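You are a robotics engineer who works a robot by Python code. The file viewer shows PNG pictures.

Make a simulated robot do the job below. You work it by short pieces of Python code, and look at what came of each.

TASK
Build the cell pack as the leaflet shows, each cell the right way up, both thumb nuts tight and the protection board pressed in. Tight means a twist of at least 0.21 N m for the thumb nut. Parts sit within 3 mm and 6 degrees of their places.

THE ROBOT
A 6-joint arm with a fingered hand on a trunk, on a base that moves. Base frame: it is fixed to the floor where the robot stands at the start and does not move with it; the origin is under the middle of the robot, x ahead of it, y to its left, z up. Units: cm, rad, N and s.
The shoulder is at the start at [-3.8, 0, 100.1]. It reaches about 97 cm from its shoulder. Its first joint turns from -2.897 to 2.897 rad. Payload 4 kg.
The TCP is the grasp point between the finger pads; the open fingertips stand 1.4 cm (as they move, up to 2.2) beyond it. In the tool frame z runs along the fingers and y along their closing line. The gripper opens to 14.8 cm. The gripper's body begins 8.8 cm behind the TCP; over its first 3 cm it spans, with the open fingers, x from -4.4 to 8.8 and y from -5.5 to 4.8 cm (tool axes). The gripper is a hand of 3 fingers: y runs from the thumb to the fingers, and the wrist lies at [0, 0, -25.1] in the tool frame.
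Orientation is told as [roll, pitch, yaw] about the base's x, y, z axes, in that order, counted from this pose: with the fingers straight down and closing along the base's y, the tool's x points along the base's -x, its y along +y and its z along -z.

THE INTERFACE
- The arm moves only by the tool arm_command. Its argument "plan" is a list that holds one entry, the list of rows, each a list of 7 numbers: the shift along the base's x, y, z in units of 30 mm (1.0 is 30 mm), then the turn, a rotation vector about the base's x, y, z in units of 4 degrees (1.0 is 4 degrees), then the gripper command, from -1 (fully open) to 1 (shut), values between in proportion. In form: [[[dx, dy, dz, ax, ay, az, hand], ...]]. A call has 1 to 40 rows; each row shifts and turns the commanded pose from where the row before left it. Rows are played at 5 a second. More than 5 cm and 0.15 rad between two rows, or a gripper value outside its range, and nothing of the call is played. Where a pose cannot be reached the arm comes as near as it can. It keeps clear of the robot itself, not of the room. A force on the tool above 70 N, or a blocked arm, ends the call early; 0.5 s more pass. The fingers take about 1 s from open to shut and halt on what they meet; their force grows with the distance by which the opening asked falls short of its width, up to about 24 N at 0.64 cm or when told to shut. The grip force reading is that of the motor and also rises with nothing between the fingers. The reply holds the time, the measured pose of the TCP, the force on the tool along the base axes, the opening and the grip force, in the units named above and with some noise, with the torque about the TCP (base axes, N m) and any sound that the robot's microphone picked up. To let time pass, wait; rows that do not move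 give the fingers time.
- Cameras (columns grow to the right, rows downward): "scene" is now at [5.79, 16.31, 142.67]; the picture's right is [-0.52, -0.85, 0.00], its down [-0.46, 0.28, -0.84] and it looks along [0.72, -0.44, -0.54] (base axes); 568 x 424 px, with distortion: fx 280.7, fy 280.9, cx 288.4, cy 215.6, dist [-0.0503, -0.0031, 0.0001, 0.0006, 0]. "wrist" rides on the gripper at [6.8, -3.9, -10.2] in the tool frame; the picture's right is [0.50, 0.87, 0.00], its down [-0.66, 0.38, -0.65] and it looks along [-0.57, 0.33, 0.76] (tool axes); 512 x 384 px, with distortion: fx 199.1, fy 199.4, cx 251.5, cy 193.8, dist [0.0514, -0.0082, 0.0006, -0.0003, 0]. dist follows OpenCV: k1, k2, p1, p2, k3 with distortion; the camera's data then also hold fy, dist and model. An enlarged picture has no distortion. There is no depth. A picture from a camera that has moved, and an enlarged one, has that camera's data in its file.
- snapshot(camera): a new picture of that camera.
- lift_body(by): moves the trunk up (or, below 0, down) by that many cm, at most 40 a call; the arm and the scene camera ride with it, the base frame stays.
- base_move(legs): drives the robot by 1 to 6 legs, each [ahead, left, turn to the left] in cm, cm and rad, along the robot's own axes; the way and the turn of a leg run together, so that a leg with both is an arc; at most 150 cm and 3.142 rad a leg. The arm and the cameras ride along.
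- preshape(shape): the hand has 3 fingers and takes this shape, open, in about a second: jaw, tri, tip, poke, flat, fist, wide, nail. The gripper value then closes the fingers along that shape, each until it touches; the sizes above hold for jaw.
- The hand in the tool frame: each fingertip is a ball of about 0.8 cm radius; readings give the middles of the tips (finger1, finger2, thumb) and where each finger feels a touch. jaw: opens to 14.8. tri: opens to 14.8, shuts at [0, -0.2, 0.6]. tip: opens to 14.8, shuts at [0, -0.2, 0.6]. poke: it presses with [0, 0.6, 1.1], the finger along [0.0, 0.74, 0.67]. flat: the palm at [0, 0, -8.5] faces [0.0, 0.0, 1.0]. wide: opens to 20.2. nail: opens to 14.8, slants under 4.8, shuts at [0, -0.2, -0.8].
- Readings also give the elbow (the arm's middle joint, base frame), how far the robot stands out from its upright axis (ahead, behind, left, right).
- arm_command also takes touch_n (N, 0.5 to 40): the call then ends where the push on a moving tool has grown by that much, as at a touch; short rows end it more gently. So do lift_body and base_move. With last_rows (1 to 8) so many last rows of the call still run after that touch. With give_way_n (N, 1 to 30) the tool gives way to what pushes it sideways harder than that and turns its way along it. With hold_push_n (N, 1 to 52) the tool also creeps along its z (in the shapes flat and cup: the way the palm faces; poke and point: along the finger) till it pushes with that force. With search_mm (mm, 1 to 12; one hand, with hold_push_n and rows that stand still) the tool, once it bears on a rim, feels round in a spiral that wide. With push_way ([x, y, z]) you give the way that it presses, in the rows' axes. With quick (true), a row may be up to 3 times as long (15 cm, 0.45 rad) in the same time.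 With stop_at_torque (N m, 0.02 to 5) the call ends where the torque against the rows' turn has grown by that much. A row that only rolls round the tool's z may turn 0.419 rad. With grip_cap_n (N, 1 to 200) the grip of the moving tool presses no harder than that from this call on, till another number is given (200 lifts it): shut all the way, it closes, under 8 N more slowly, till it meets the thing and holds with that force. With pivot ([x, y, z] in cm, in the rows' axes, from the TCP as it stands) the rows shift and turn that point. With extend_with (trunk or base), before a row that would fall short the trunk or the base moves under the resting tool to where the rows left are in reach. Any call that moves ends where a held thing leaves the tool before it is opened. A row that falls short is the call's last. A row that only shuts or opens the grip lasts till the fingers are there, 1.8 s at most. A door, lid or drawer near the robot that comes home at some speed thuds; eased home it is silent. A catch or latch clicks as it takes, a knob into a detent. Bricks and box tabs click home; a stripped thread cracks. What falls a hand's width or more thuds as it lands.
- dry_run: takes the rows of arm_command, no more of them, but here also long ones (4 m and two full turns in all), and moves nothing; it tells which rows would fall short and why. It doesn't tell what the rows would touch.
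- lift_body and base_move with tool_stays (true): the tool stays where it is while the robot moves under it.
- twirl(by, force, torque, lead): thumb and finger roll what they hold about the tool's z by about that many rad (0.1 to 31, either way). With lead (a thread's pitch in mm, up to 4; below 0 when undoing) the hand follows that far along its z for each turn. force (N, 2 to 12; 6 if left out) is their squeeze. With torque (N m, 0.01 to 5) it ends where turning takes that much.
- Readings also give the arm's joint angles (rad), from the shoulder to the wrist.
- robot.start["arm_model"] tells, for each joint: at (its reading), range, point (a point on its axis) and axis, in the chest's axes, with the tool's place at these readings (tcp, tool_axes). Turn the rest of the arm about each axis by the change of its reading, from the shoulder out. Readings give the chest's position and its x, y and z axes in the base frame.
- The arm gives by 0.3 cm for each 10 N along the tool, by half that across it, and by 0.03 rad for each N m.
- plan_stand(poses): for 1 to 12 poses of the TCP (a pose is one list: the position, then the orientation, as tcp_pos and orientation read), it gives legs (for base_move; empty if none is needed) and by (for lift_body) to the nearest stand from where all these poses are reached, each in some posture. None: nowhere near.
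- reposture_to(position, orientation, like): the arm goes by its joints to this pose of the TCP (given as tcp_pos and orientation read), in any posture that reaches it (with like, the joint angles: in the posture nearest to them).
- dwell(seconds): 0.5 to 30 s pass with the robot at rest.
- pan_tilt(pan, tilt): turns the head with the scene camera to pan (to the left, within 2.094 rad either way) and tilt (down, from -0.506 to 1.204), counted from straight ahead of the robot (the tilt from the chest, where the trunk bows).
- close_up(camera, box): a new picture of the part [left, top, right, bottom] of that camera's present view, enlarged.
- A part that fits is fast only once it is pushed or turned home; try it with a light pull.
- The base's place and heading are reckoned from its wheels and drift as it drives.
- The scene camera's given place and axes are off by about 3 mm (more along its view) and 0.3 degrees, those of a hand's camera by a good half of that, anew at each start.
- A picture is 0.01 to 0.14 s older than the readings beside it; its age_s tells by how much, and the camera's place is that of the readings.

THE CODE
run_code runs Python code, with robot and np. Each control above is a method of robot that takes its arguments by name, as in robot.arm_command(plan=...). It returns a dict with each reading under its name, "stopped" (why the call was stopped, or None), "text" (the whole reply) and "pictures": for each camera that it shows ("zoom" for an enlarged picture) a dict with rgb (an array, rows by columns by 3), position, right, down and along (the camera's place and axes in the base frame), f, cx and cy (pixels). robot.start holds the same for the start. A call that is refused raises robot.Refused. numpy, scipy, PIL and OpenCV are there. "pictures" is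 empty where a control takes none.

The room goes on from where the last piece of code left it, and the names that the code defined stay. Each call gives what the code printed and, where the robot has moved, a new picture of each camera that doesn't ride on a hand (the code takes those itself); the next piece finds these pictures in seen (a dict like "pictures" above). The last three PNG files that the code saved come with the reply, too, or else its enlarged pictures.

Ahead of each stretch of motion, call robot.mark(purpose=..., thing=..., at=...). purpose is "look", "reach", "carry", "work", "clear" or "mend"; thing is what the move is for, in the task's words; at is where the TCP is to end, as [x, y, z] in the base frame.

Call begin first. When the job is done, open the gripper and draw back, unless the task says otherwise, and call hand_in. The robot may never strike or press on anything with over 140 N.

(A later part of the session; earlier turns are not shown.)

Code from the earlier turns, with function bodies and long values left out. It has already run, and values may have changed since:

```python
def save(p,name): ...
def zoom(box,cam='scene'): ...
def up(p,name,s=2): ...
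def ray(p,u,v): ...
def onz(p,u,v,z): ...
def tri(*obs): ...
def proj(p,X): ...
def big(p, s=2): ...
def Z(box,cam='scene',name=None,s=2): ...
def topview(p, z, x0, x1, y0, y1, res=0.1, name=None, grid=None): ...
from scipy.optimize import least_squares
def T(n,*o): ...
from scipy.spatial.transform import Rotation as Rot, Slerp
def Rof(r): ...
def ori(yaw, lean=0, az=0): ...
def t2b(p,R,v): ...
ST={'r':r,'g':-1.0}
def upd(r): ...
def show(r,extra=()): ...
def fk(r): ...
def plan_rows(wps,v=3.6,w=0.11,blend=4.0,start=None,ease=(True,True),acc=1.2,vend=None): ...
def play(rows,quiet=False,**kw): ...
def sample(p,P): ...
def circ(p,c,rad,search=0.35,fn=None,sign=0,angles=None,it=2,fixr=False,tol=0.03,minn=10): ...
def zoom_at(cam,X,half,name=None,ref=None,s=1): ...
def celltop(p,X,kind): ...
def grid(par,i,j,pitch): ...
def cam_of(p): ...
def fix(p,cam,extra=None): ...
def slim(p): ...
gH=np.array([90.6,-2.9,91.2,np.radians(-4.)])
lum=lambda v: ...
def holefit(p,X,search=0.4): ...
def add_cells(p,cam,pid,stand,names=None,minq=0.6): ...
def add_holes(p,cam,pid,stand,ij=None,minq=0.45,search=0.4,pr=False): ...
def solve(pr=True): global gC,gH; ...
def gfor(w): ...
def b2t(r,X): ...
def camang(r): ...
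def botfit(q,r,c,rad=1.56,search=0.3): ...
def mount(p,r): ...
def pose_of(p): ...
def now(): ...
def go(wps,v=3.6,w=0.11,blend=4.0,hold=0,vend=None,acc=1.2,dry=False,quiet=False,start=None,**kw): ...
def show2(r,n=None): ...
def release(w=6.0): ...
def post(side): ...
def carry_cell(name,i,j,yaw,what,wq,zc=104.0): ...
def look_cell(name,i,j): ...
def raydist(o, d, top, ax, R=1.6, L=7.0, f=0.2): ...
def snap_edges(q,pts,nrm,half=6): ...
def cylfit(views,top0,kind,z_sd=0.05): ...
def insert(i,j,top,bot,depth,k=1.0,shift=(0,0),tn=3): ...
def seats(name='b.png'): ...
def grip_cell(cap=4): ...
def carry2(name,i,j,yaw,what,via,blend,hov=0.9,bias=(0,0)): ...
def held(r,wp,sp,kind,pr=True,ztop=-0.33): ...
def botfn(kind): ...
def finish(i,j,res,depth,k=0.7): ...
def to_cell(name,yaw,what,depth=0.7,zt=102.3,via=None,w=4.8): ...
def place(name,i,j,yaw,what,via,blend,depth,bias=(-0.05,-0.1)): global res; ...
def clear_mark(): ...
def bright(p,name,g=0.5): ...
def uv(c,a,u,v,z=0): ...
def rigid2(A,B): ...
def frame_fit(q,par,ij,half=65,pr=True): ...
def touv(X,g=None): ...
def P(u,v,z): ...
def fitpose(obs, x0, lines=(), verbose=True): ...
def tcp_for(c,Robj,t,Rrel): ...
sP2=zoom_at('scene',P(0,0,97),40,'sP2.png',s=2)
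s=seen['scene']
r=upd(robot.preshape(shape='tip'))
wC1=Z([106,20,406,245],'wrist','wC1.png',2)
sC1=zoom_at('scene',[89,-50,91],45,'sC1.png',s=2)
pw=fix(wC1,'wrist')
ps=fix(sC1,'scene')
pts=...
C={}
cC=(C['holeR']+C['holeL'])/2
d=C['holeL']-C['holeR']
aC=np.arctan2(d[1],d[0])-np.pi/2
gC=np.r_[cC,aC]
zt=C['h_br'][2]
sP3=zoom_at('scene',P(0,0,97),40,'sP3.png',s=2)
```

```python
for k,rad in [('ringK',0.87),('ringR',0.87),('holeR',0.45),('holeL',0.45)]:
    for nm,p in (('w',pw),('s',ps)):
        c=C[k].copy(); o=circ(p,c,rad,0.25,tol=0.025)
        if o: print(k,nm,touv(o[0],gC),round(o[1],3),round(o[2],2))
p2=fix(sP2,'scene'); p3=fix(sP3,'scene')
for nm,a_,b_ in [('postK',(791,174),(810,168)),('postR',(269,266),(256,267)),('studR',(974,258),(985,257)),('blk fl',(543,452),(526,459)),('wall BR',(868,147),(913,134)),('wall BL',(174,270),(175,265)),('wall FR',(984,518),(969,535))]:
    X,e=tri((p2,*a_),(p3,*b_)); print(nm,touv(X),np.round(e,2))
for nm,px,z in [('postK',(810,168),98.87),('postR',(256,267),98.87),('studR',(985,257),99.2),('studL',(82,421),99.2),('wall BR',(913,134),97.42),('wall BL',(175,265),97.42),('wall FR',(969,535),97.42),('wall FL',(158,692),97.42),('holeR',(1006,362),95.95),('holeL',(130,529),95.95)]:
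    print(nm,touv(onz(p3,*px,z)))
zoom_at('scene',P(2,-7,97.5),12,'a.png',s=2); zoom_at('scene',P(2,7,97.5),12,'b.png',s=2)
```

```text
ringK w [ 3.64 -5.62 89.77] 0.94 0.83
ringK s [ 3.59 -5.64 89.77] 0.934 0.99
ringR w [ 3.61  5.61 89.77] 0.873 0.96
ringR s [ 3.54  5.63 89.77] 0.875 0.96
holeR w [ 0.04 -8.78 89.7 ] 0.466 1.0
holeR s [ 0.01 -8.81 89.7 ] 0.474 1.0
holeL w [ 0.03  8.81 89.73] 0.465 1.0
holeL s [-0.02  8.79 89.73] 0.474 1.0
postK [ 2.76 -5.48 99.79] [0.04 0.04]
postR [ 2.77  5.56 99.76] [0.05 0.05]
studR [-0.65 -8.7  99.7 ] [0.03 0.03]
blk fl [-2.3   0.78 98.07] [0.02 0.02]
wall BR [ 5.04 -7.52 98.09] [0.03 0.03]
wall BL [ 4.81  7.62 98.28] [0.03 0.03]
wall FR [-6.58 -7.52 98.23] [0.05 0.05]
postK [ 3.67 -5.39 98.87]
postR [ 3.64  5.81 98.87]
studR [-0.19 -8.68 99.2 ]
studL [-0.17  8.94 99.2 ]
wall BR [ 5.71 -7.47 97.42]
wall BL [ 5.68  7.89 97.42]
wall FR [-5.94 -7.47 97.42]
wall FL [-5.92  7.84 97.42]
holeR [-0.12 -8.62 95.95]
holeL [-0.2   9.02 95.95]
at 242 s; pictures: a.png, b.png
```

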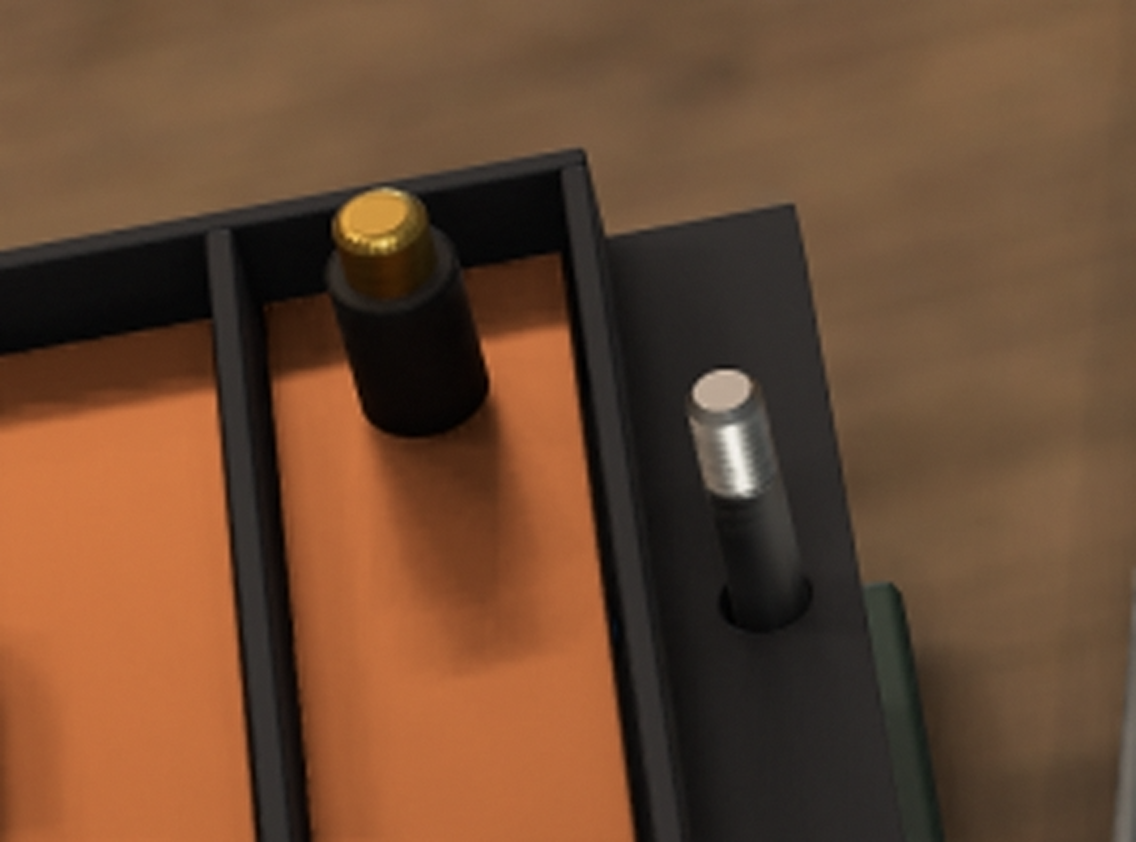

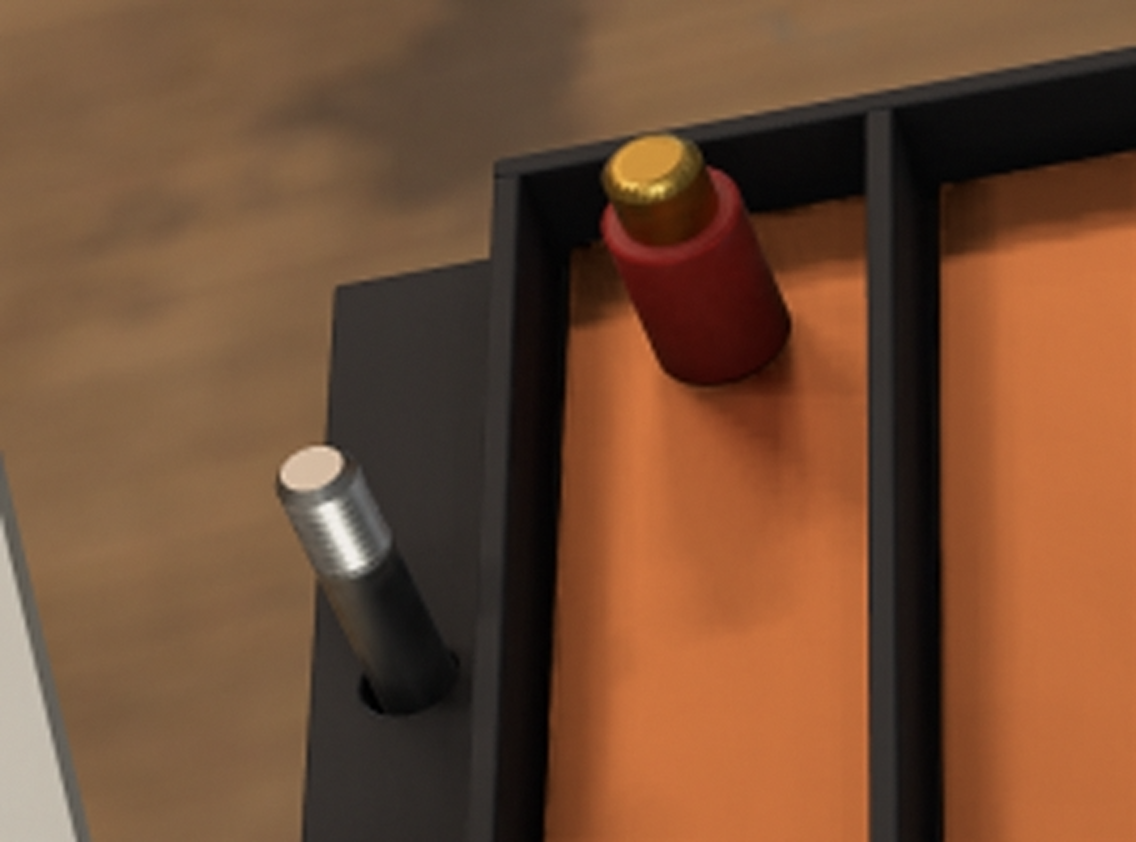

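```python
def Cc(u,v,z): return uv([cC[0],cC[1],0],aC,u,v,z)
g=Cc(3.0,-1.3,91.22)
r=go([([g[0],g[1],94.6],ori(-17.06),gfor(4.0)),(g,ori(-17.06),gfor(4.0))],v=0.6,acc=0.5,blend=0.4,touch_n=4)
print(r['fingertips'],touv(now()['tcp_pos'],gC))
wC2=Z([106,20,406,245],'wrist','wC2.png',2)
sC2=zoom_at('scene',Cc(2,-1,91),25,'sC2.png',s=2)
```

```text
t 246.1 pose [ 91.34 -51.93  91.41] [ -0.06   0.04 -17.37] F [1.5, -0.3, 1.8] T [0.03, 0.05, -0.01] w 4.0 gf 0.0 stop stopped in row 13: the force on the tool changed by as much as was asked; the commanded po
    touch : [[2.9, 1.26, 1.15], None, None]
[[2.31, 1.43, 0.5], [-2.42, 1.33, 0.55], [-0.01, -2.79, 0.53]] [ 2.88 -1.24 91.41]
at 246 s; pictures: scene, wC2.png, sC2.png
```

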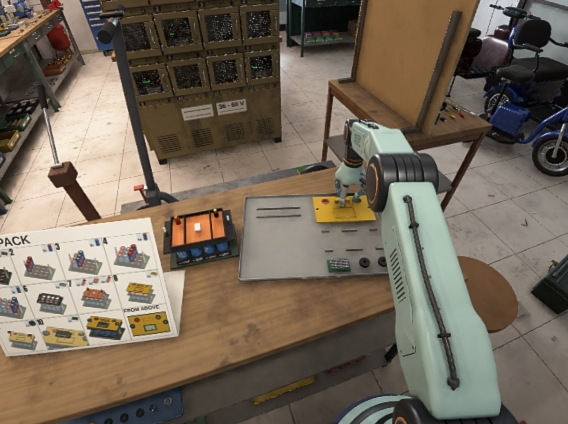

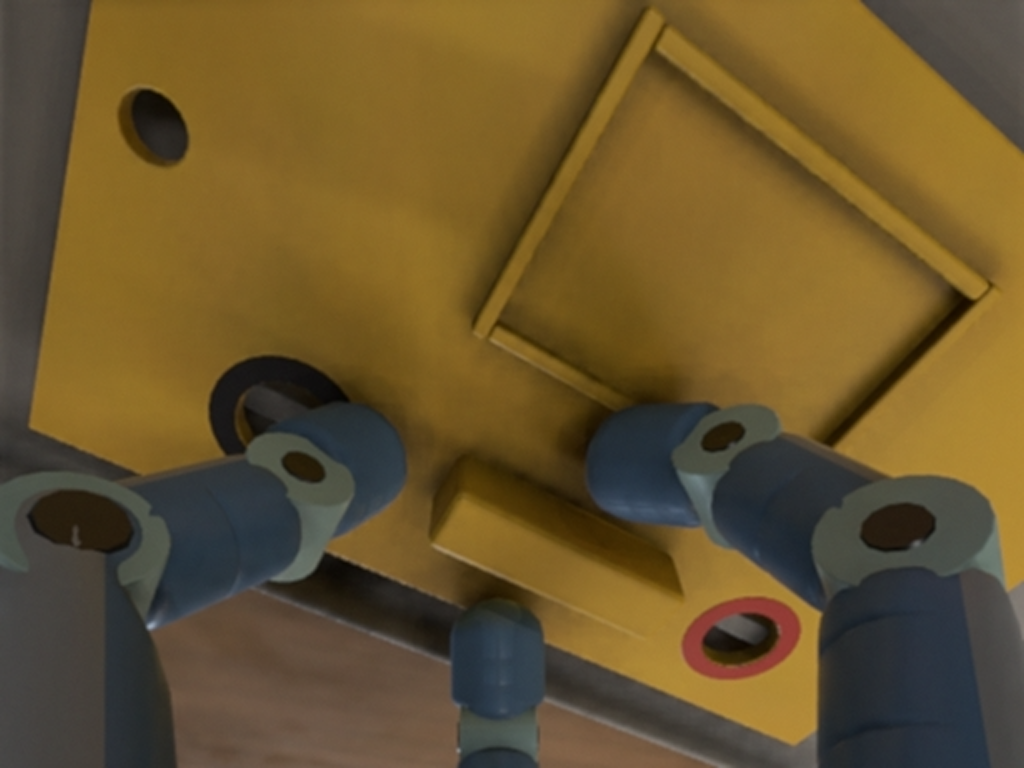

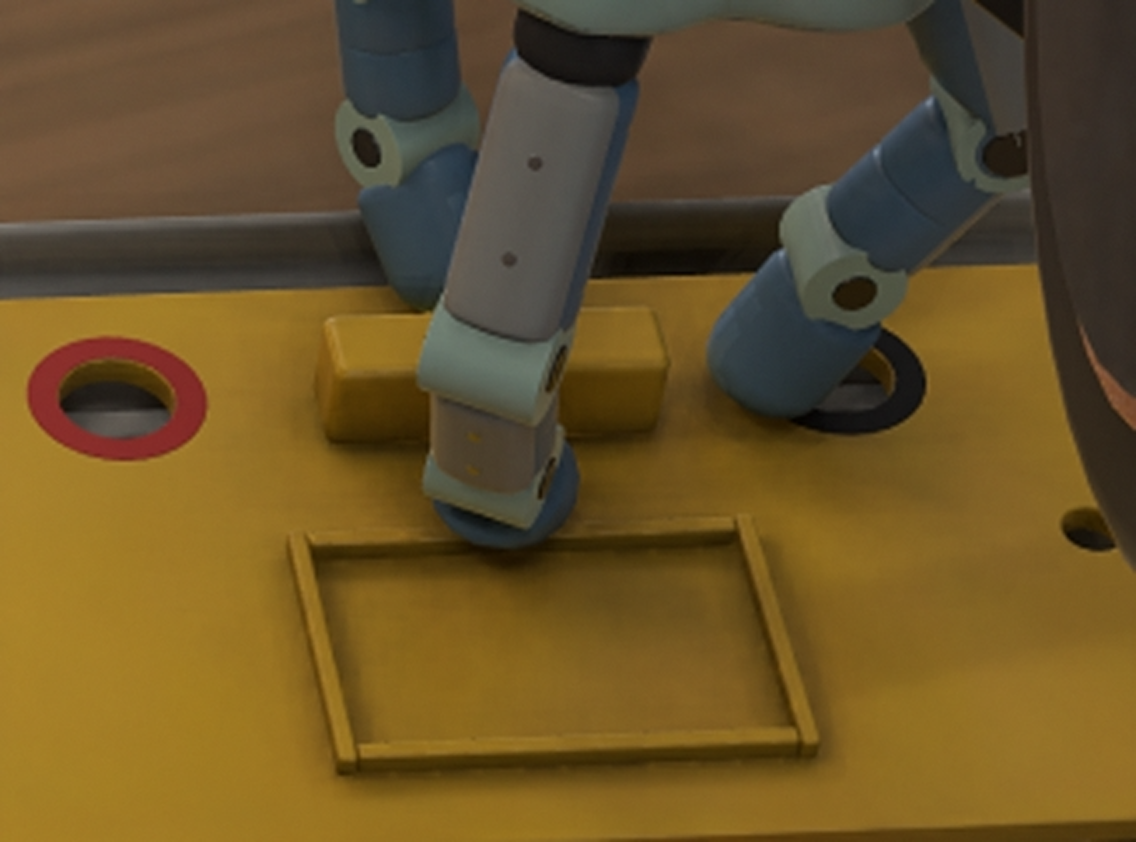

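```python
r=play([[0.02,-0.005,0,0,0,0,gfor(3.1)],[0.01,0,-0.05,0,0,0,gfor(3.1)],[0,0,0,0,0,0,1.0]],quiet=True,grip_cap_n=5); show2(r); print(r['fingertips'],touv(now()['tcp_pos'],gC))
wC3=Z([106,20,406,245],'wrist','wC3.png',2)
sC3=zoom_at('scene',Cc(2,-1,91),25,'sC3.png',s=2)
```

```text
t 247.9 pose [ 91.39 -51.9   91.41] [ -0.05  -0.05 -17.34] F [-0.8, -0.5, 3.4] T [0.04, 0.02, -0.01] w 1.88 gf 5.0 stop 
    touch : [[1.13, 0.91, 1.08], [-0.8, 0.78, 1.09], [0.02, -1.32, 0.51]]
[[1.5, 0.88, 0.56], [-1.19, 0.71, 0.54], [-0.02, -2.04, 0.64]] [ 2.93 -1.19 91.41]
at 248 s; pictures: scene, wC3.png, sC3.png
```

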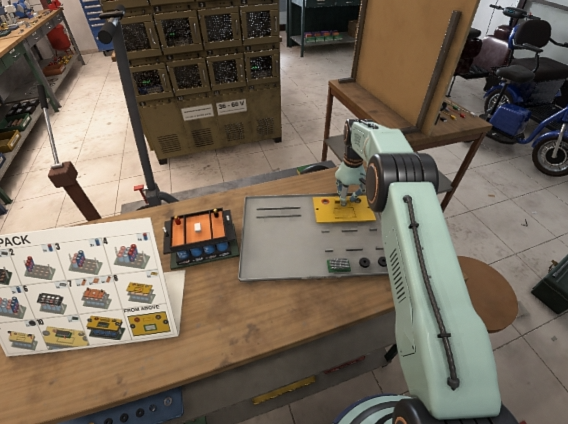

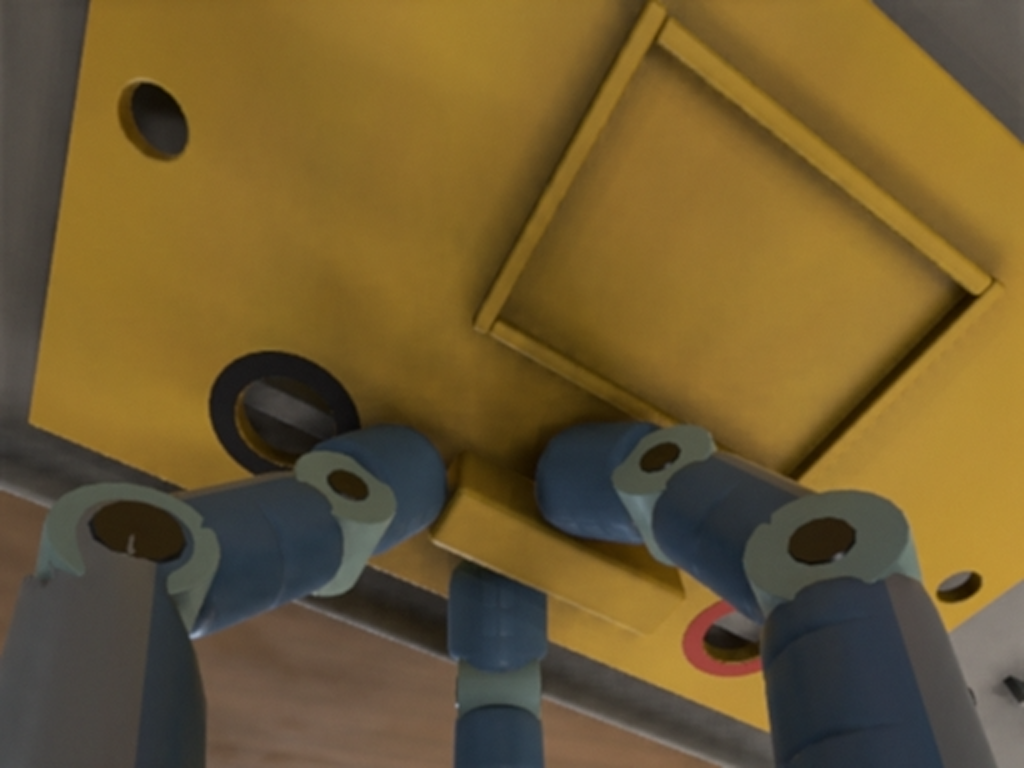

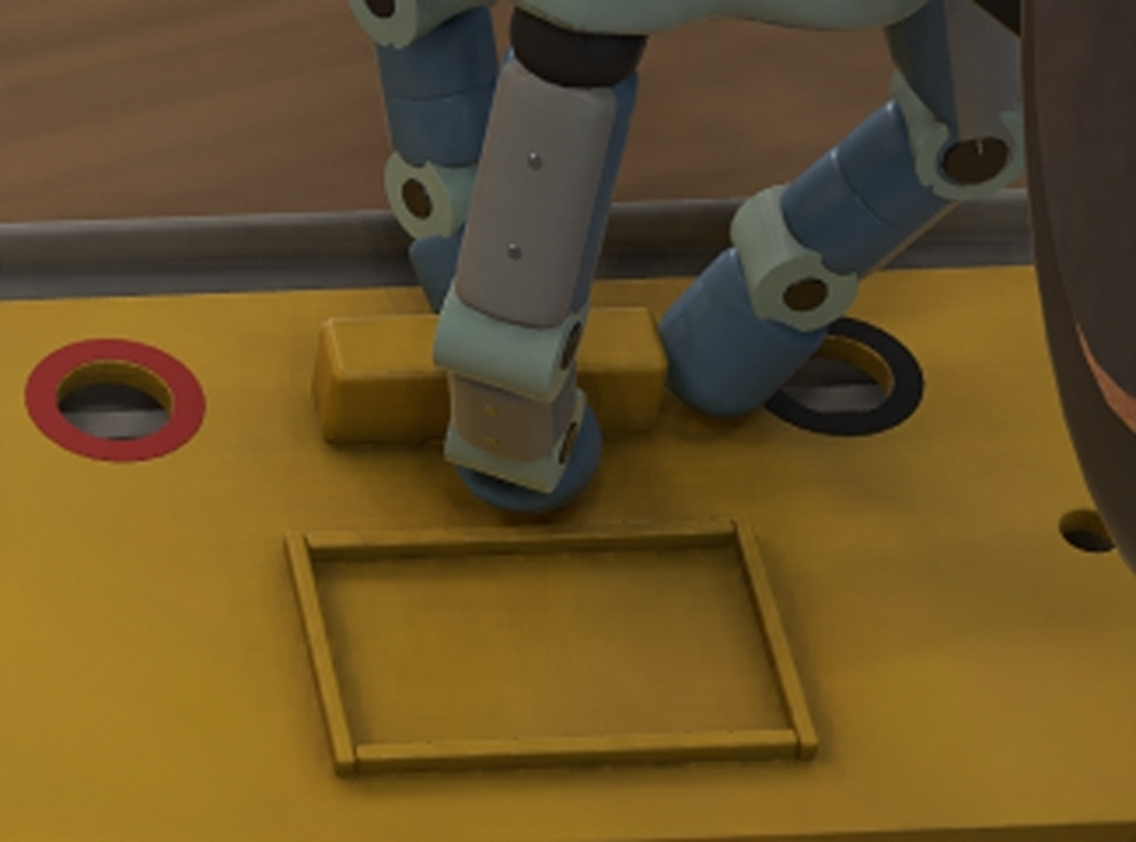

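```python
robot.mark(purpose='carry',thing='cover',at=list(P(2.95,-1.25,99.5)))
play([[0,0,0,0,0,0,1.0]],quiet=True,grip_cap_n=18)
n=now(); p=n['tcp_pos']
r=go([(p+np.array([-0.3,0.1,3.6]),None)],v=1.0,acc=0.5,hold=1); print(r['fingertips'])
wC4=Z([106,20,406,245],'wrist','wC4.png',2)
sC4=zoom_at('scene',Cc(0,0,92),45,'sC4.png',s=2)
```

```text
t 250.2 pose [ 91.19 -52.08  94.74] [ -0.25  -0.11 -17.32] F [0.3, -0.1, -0.7] T [-0.05, -0.03, 0.0] w 1.75 gf 17.5 stop 
    touch : [[0.88, 0.7, 0.51], [-0.65, 0.62, 0.59], [-0.08, -1.1, 0.5]]
[[1.26, 0.72, 0.53], [-1.15, 0.63, 0.51], [0.03, -1.54, 0.53]]
at 250 s; pictures: scene, wC4.png, sC4.png
```

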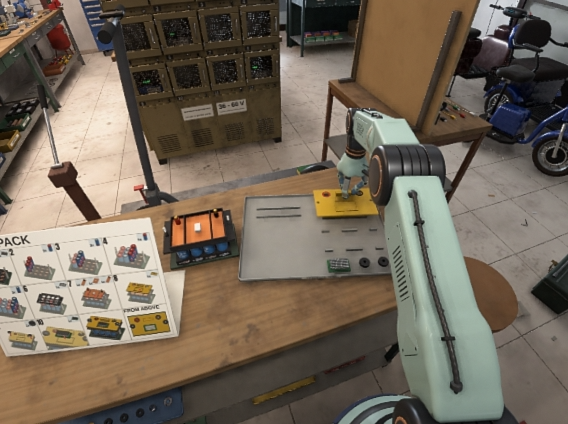

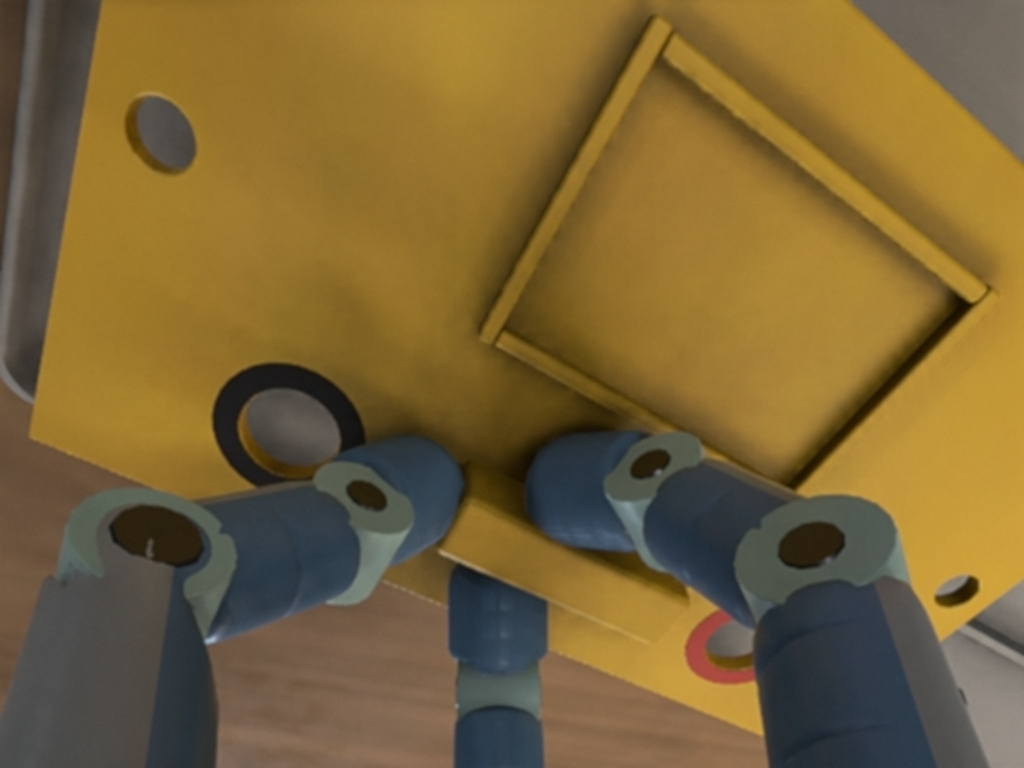

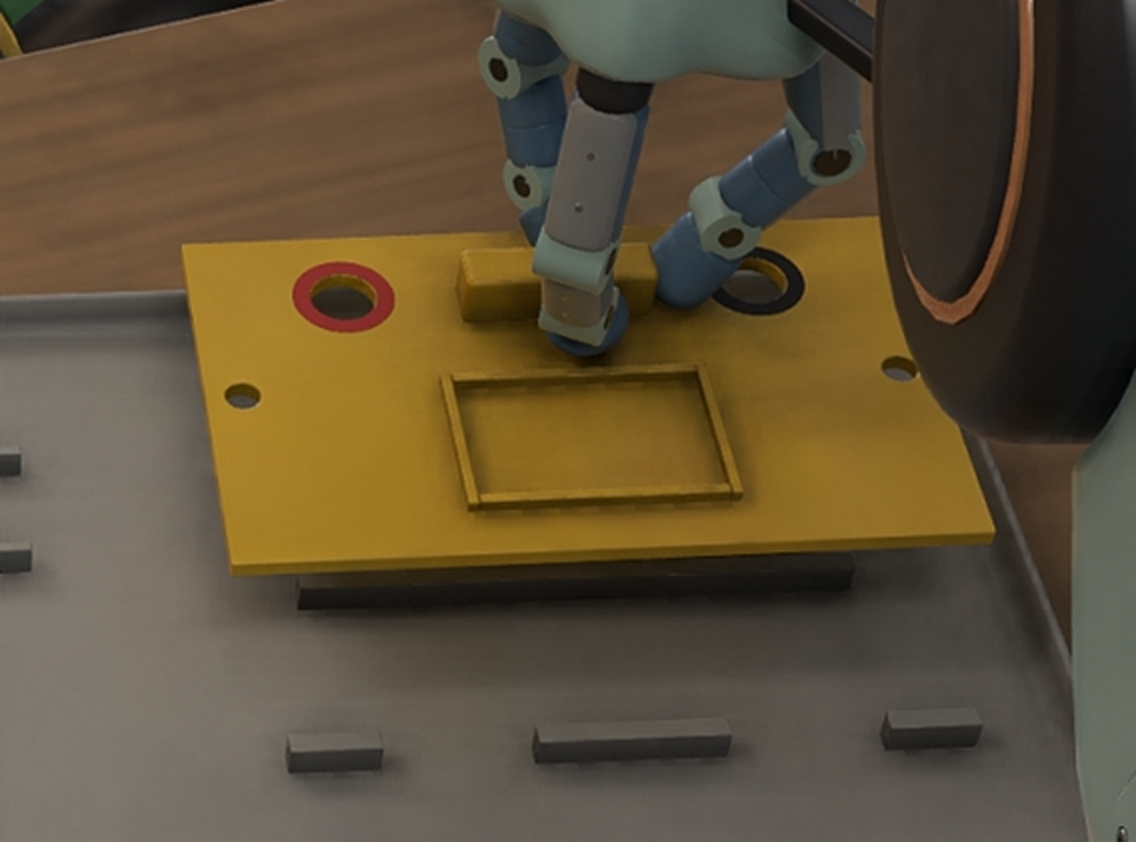

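```python
CL={'holeR':(0,-8.8,0),'holeL':(0,8.8,0),'ringK':(3.59,-5.62,0.04),'ringR':(3.59,5.62,0.04),'c_br':(6.0,-9.8,0),'c_bl':(6.0,9.8,0),'c_fl':(-6.03,9.78,0),'c_fr':(-6.03,-9.78,0),'s_br':(0.17,-3.5,0.33),'s_bl':(0.17,3.5,0.33),'s_fl':(-4.56,3.52,0.33),'s_fr':(-4.56,-3.52,0.33)}
pw=fix(wC4,'wrist'); ps=fix(sC4,'scene'); n=now()
xC=fitpose([(pw,CL['holeR'],(161,133)),(pw,CL['holeL'],(956,590)),(pw,CL['c_br'],(30,436)),(pw,CL['s_br'],(480,340)),(pw,CL['s_fr'],(655,15)),(pw,CL['s_fl'],(998,294)),
 (ps,CL['holeL'],(242,395)),(ps,CL['holeR'],(900,368)),(ps,CL['ringR'],(344,297)),(ps,CL['c_bl'],(182,244)),(ps,CL['c_fl'],(231,566)),(ps,CL['c_fr'],(995,533))],np.r_[cC+[0,0,3.3],0,0,aC])
RC=Rof(n).inv()*Rot.from_euler('xyz',xC[3:]); tC=Rof(n).inv().apply(xC[:3]-n['tcp_pos']); print(tC,RC.as_euler('xyz',degrees=True),n)
cS=P(-0.15,0.13,100.4)
pT,RT=tcp_for(cS,Rot.from_euler('z',-5.3,degrees=True),tC,RC); print(pT,RT.as_euler('xyz',degrees=True))
```

```text
pose [ 88.7  -49.81  93.08] [ -0.79  -1.76 -17.34] rms 0.016013305657014597
[-3.05  1.43 -1.65] [-0.54 -1.65 -0.03] {'tcp_pos': array([ 91.19, -52.08,  94.74]), 'orientation': array([-0. , -0. , -0.3])}
[ 92.76  -4.73 101.95] [ 0.54  1.65 -5.26]
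at 250 s; pictures: none, as the robot has not moved
```

```python
r=upd(robot.base_move(legs=[[0.8,5.7,0]])); show2(r); print(r['robot x, y, heading'],r['fingertips'])
sP4=zoom_at('scene',P(0,0,97),40,'sP4.png',s=2)
wC5=Z([106,20,406,245],'wrist','wC5.png',2)
```

```text
t 251.9 pose [ 91.9  -46.41  94.75] [ -0.22  -0.08 -17.26] F [-0.4, 0.3, -2.7] T [-0.03, -0.03, 0.04] w 1.75 gf 18.0 stop 
    touch : [[0.83, 0.72, 0.49], [-0.54, 0.51, 0.57], [-0.05, -1.12, 0.52]]
[27.79, -22.11, 0.006] [[1.26, 0.72, 0.53], [-1.15, 0.63, 0.51], [0.03, -1.54, 0.53]]
at 252 s; pictures: scene, sP4.png, wC5.png
```

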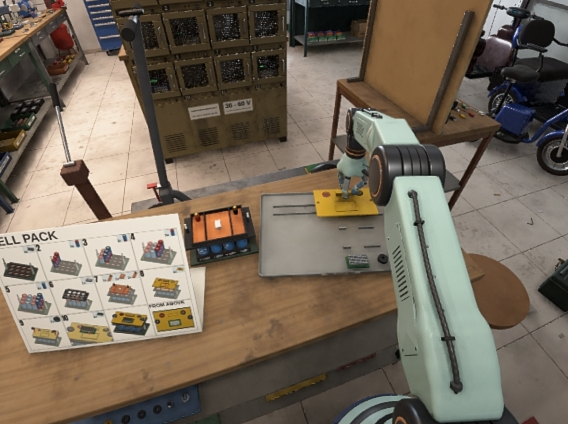

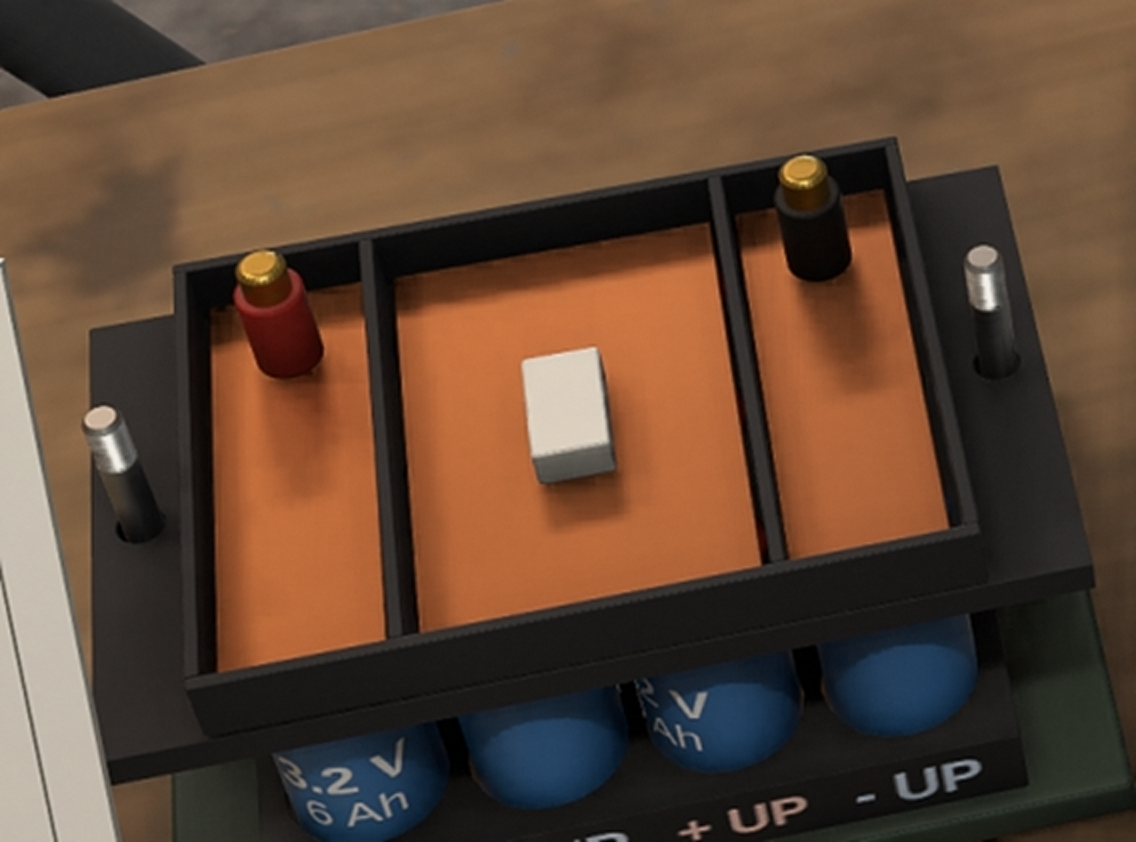

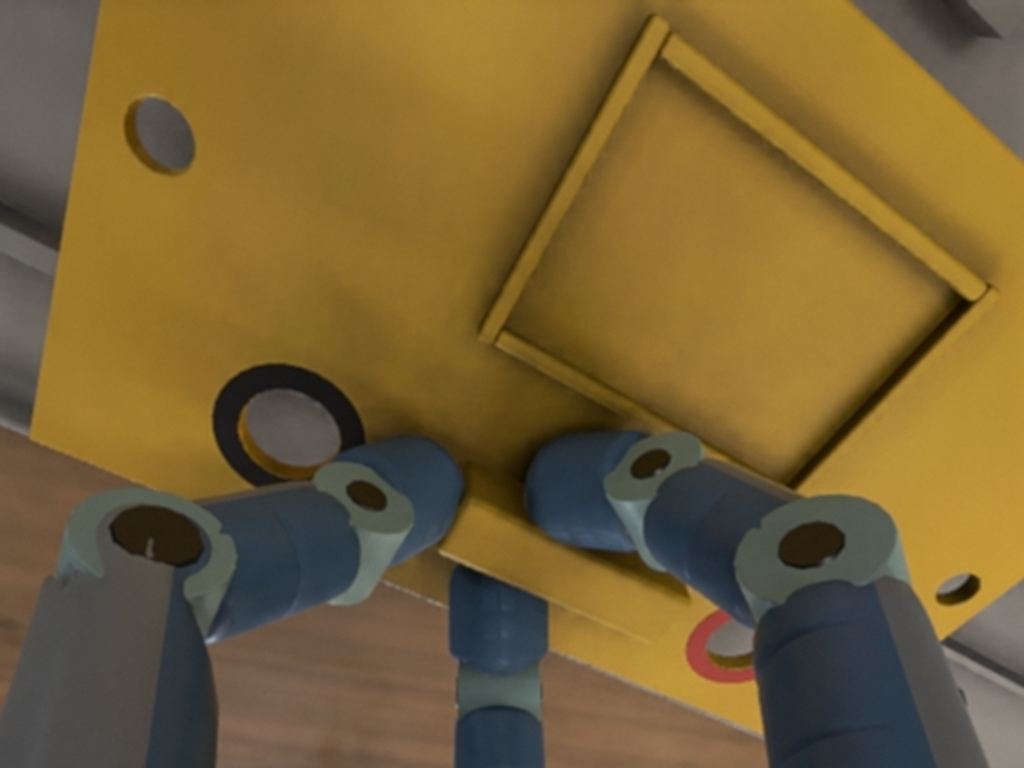

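```python
p4=fix(sP4,'scene')
sR=onz(p4,983,257,99.2); sL=onz(p4,102,418,99.2); print(sR,sL,touv(sR),touv(sL),np.linalg.norm(sR-sL))
d=sL-sR; aS=np.arctan2(d[1],d[0])-np.pi/2; gH0=gH.copy(); gH=np.r_[(sR+sL)[:2]/2,gH[2],aS]; print(gH,np.degrees(aS))
for nm,px,z in [('postK',(803,169),98.87),('postR',(261,266),98.87),('wall BR',(896,138),97.42),('wall FL',(185,686),97.42)]: print(nm,touv(onz(p4,*px,z)))
pT,RT=tcp_for(P(0.04,0,100.2),Rot.from_euler('z',aS),tC,RC); print(pT,RT.as_euler('xyz',degrees=True))
n=now(); p=n['tcp_pos']
r=go([([p[0]-0.3,p[1]+4,99.5],None),([91.8,-27,103.2],None),([pT[0],pT[1],103.2],RT),(pT,RT)],v=2.8,acc=0.6,blend=[3,5,1.2],vend=0.25,hold=2)
print(r['fingertips'],touv(now()['tcp_pos']))
wC6=Z([106,20,406,245],'wrist','wC6.png',2)
sC6=zoom_at('scene',P(0,0,99),40,'sC6.png',s=2)
```

```text
[ 89.  -11.8  99.2] [90.63  5.67 99.2 ] [-0.14 -8.7  99.2 ] [-0.13  8.85 99.2 ] 17.551492911563226
[89.82 -3.07 90.92 -0.09] -5.330310033428498
postK [ 3.88 -5.51 98.87]
postR [ 3.86  5.67 98.87]
wall BR [ 5.87 -7.59 97.42]
wall FL [-5.76  7.72 97.42]
[ 92.81  -4.8  101.75] [ 0.54  1.65 -5.29]
t 257.0 pose [ 92.86  -4.87 101.81] [ 0.78  1.6  -5.56] F [-0.33, 0.14, -1.29] T [-0.05, -0.07, -0.02] w 1.75 gf 17.9 stop 
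    touch : [[0.82, 0.69, 0.47], [-0.59, 0.56, 0.59], [0.03, -1.11, 0.51]]
[[1.26, 0.72, 0.53], [-1.1, 0.73, 0.5], [0.03, -1.54, 0.53]] [  3.19  -1.51 101.81]
at 257 s; pictures: scene, wC6.png, sC6.png
```

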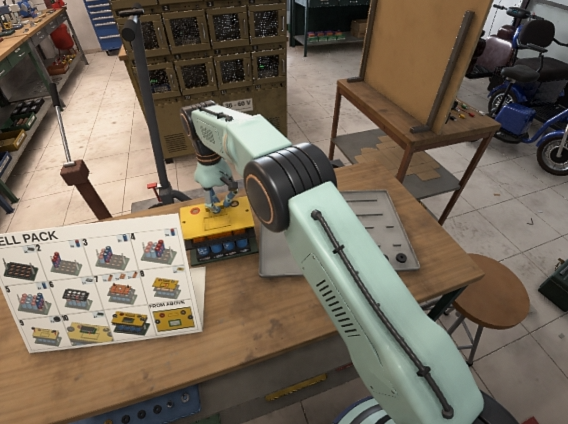

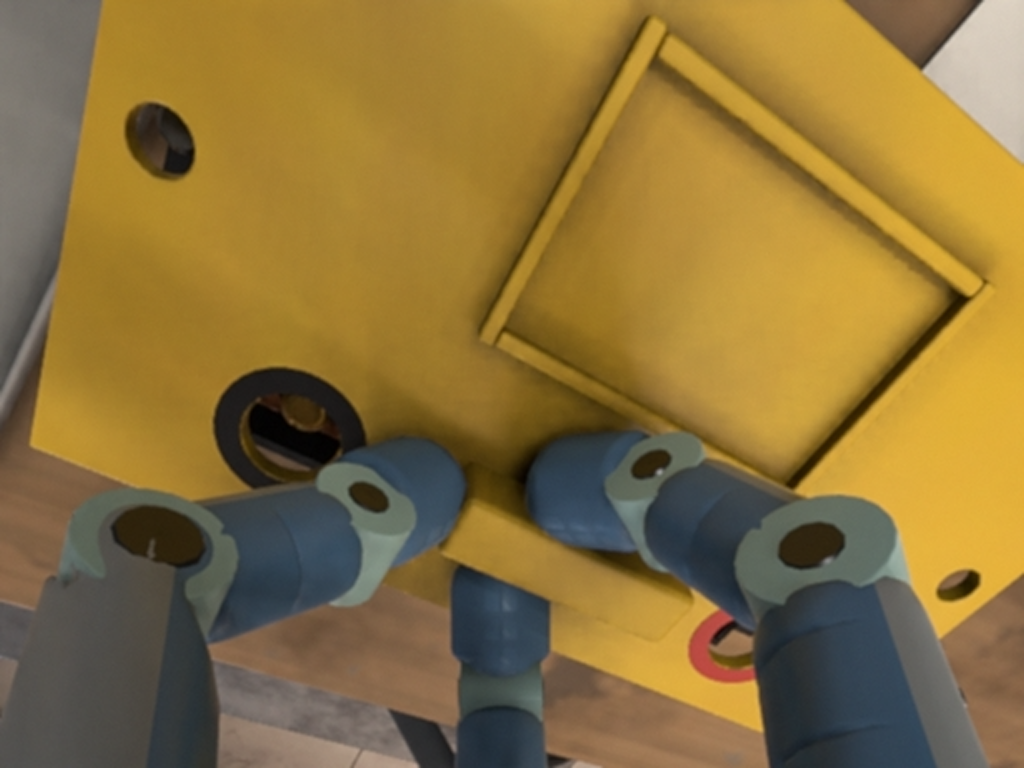

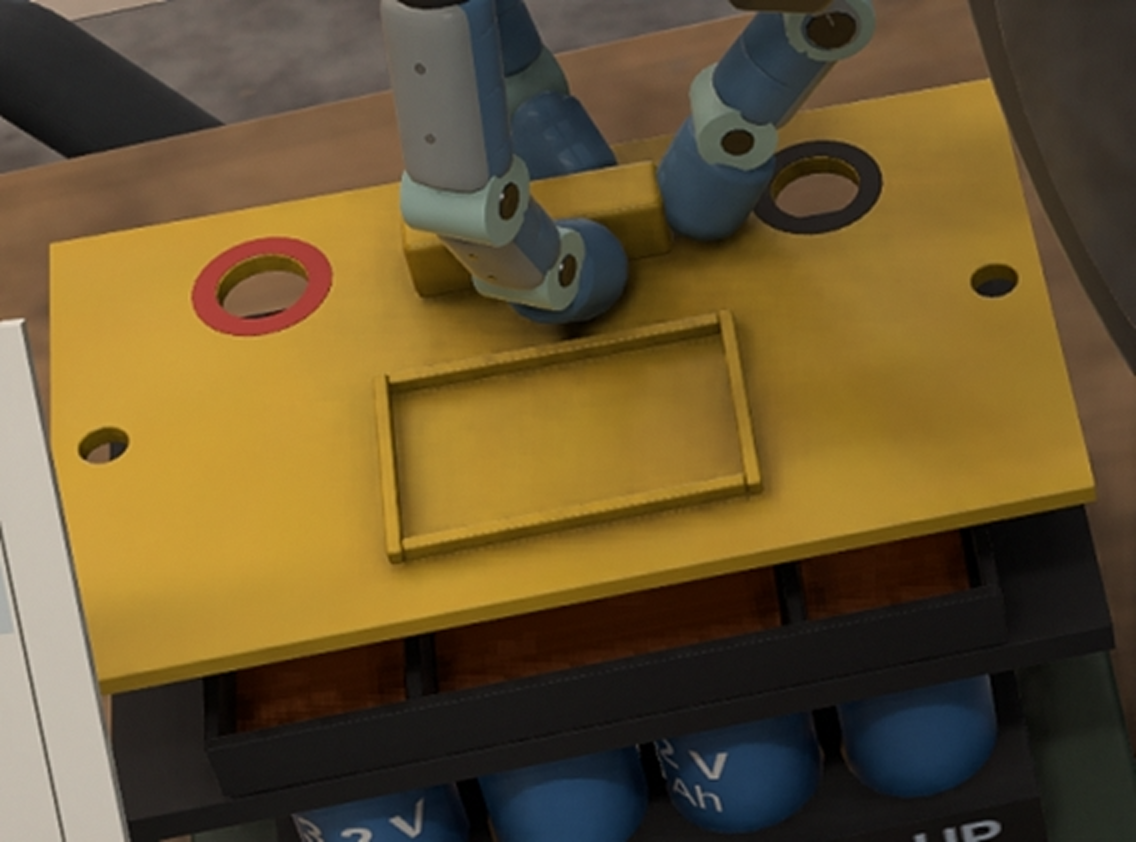

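```python
pw=fix(wC6,'wrist'); ps=fix(sC6,'scene'); n=now()
xC=fitpose([(pw,CL['holeR'],(160,141)),(pw,CL['holeL'],(958,585)),(pw,CL['c_br'],(30,444)),(pw,CL['s_br'],(479,340)),(pw,CL['s_fr'],(651,15)),(pw,CL['s_fl'],(994,289)),
 (ps,CL['holeL'],(103,445)),(ps,CL['holeR'],(994,280)),(ps,CL['ringR'],(262,286)),(ps,CL['c_bl'],(50,243)),(ps,CL['c_fl'],(102,682)),(ps,CL['c_fr'],(1095,489))],np.r_[P(0,0,100.2),0,0,aS])
print(touv(xC[:3]),np.degrees(aS))
for k,a_,b_ in [('holeR',(160,141),(994,280)),('holeL',(958,585),(103,445))]:
    X,e=tri((pw,*a_),(ps,*b_)); print(k,touv(X),np.round(e,2))
print('post via wrist',touv(onz(pw,303,411,98.87)))
print('wall FL',touv(onz(ps,207,747,97.42)),'FR',touv(onz(ps,1000,591,97.42)),'before',touv(onz(p4,185,686,97.42)),touv(onz(p4,976,529,97.42)))
q=zoom_at('wrist',P(0,-8.8,99.6),14,None,s=2); bright(q,'a.png',0.5); qR=q
q=zoom_at('wrist',P(3.7,-5.6,99.5),22,None,s=2); bright(q,'b.png',0.5); qK=q
```

```text
pose [ 89.92  -3.13 100.15] [ 0.45 -1.54 -4.44] rms 0.12826981721931174
[  0.11  -0.06 100.15] -5.330310033428498
holeR [  0.12  -8.78 100.23] [0.06 0.06]
holeL [  0.06   8.88 100.12] [0.02 0.02]
post via wrist [ 3.87 -5.64 98.87]
wall FL [-5.79  7.68 97.42] FR [-5.75 -7.64 97.42] before [-5.76  7.72 97.42] [-5.69 -7.56 97.42]
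at 257 s; pictures: a.png, b.png
```

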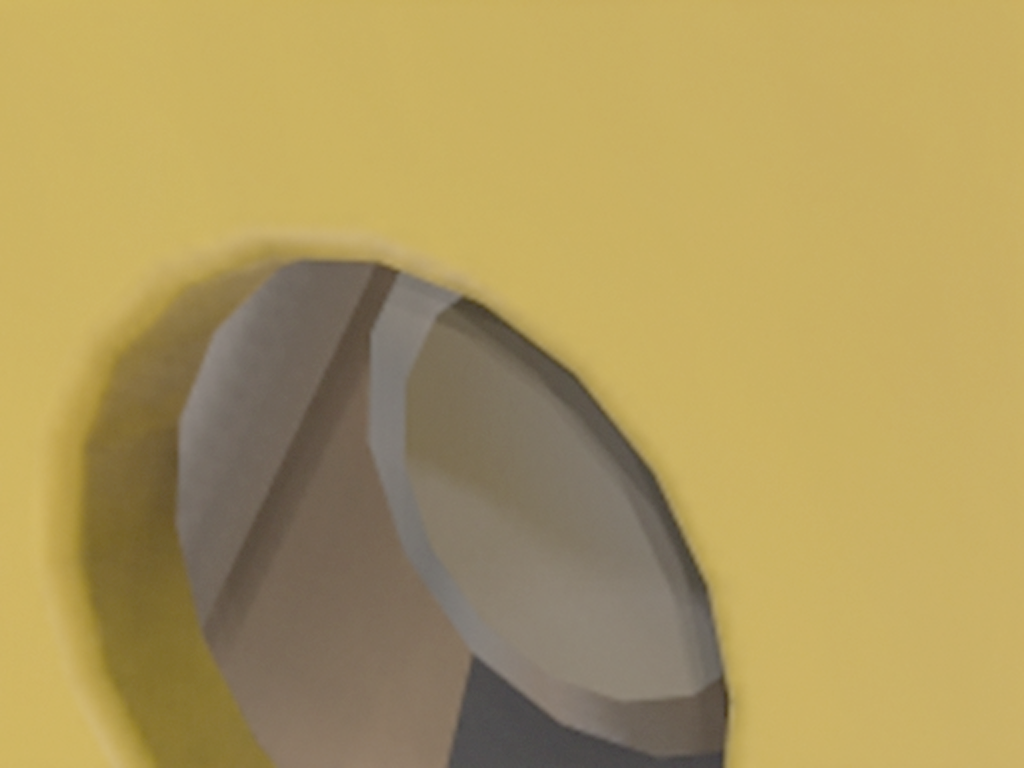

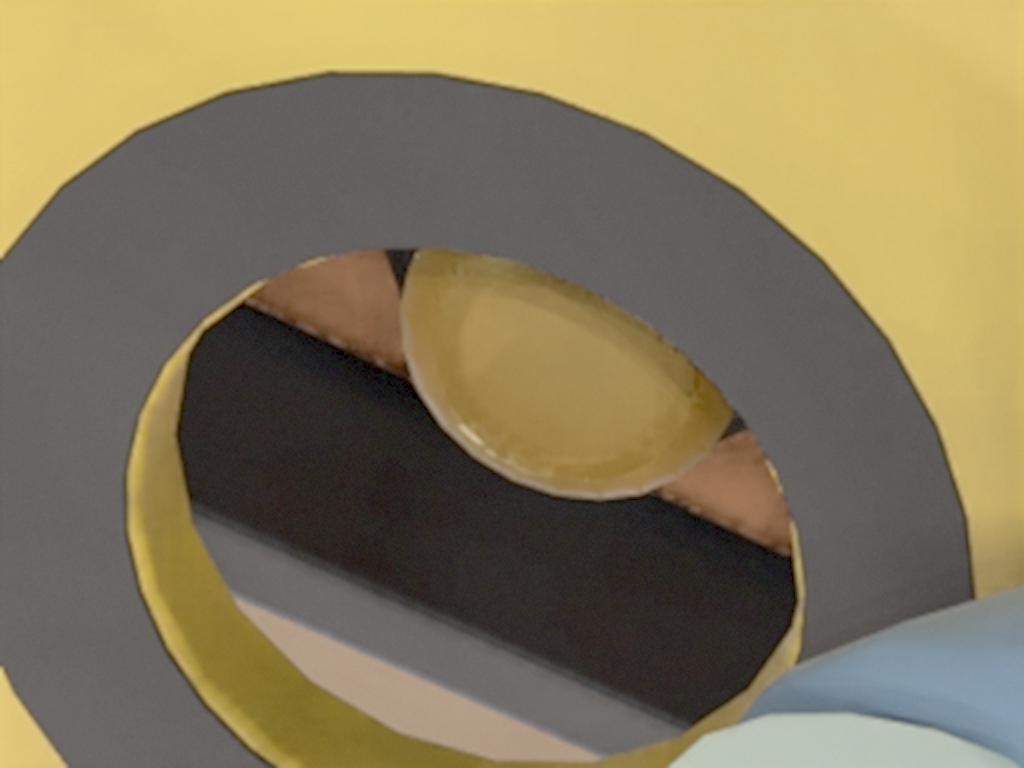

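```python
xC=fitpose([(pw,CL['holeR'],(160,141)),(pw,CL['holeL'],(958,585)),(pw,CL['c_br'],(30,444)),(pw,CL['s_br'],(479,340)),(pw,CL['s_fr'],(651,15)),(pw,CL['s_fl'],(994,289)),
 (ps,CL['holeL'],(103,445)),(ps,CL['holeR'],(994,280)),(ps,CL['ringR'],(262,286)),(ps,CL['c_bl'],(50,243)),(ps,CL['c_fr'],(1095,489))],np.r_[P(0,0,100.2),0,0,aS])
print(touv(xC[:3]))
def circpts(p,pxs,z,r=None):
    Q=np.array([onz(p,*q,z)[:2] for q in pxs])
    s=least_squares(lambda x:np.linalg.norm(Q-x[:2],axis=1)-(r if r else x[2]),np.r_[Q.mean(0),0.4]).x
    return np.r_[s[:2],z],(r if r else s[2])
q=fix(qR,'wrist')
c,rr=circpts(q,[(440,312),(406,385),(408,480),(432,560),(492,640),(560,685),(625,701),(690,694),(718,680)],99.2); print('stud',touv(c),rr)
c,rr=circpts(q,[(290,242),(190,272),(110,350),(75,460),(82,600),(125,735),(430,275),(570,365),(655,475),(712,595),(732,710)],100.23); print('hole',touv(c),rr)
```

```text
pose [ 89.91  -3.05 100.17] [-0.07 -1.45 -4.98] rms 0.030716216121447988
[  0.09   0.02 100.17]
stud [ 0.12 -8.88 99.2 ] 0.29541734468365455
hole [  0.15  -8.83 100.23] 0.48061094746617006
at 257 s; pictures: none, as the robot has not moved
```

```python
n=now()
RC=Rof(n).inv()*Rot.from_euler('xyz',xC[3:]); tC=Rof(n).inv().apply(xC[:3]-n['tcp_pos'])
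Ro=Rot.from_euler('xyz',[0,-0.7,-5.1],degrees=True)
p1,R1=tcp_for(P(0.07,-0.02,99.8),Ro,tC,RC); p2,_=tcp_for(P(0.09,-0.02,97.6),Ro,tC,RC)
r=go([(p1,R1),(p2,R1)],v=0.35,acc=0.3,blend=0.1,touch_n=3,start=n)
print(r['fingertips'],touv(now()['tcp_pos']))
wC7=Z([106,20,406,245],'wrist','wC7.png',2)
sC7=zoom_at('scene',P(0,0,98),40,'sC7.png',s=2)
```

```text
t 259.4 pose [92.88 -4.86 99.35] [ 0.7   2.3  -5.62] F [0.3, -1.5, 0.4] T [0.03, -0.05, 0.04] w 1.76 gf 17.8 stop stopped in row 9: the force on the tool changed by as much as was asked; the commanded pos
    touch : [[0.77, 0.77, 0.5], [-0.74, 0.61, 0.6], [0.02, -1.17, 0.5]]
[[1.26, 0.72, 0.53], [-1.1, 0.73, 0.5], [0.03, -1.54, 0.53]] [ 3.22 -1.5  99.35]
at 259 s; pictures: scene, wC7.png, sC7.png
```

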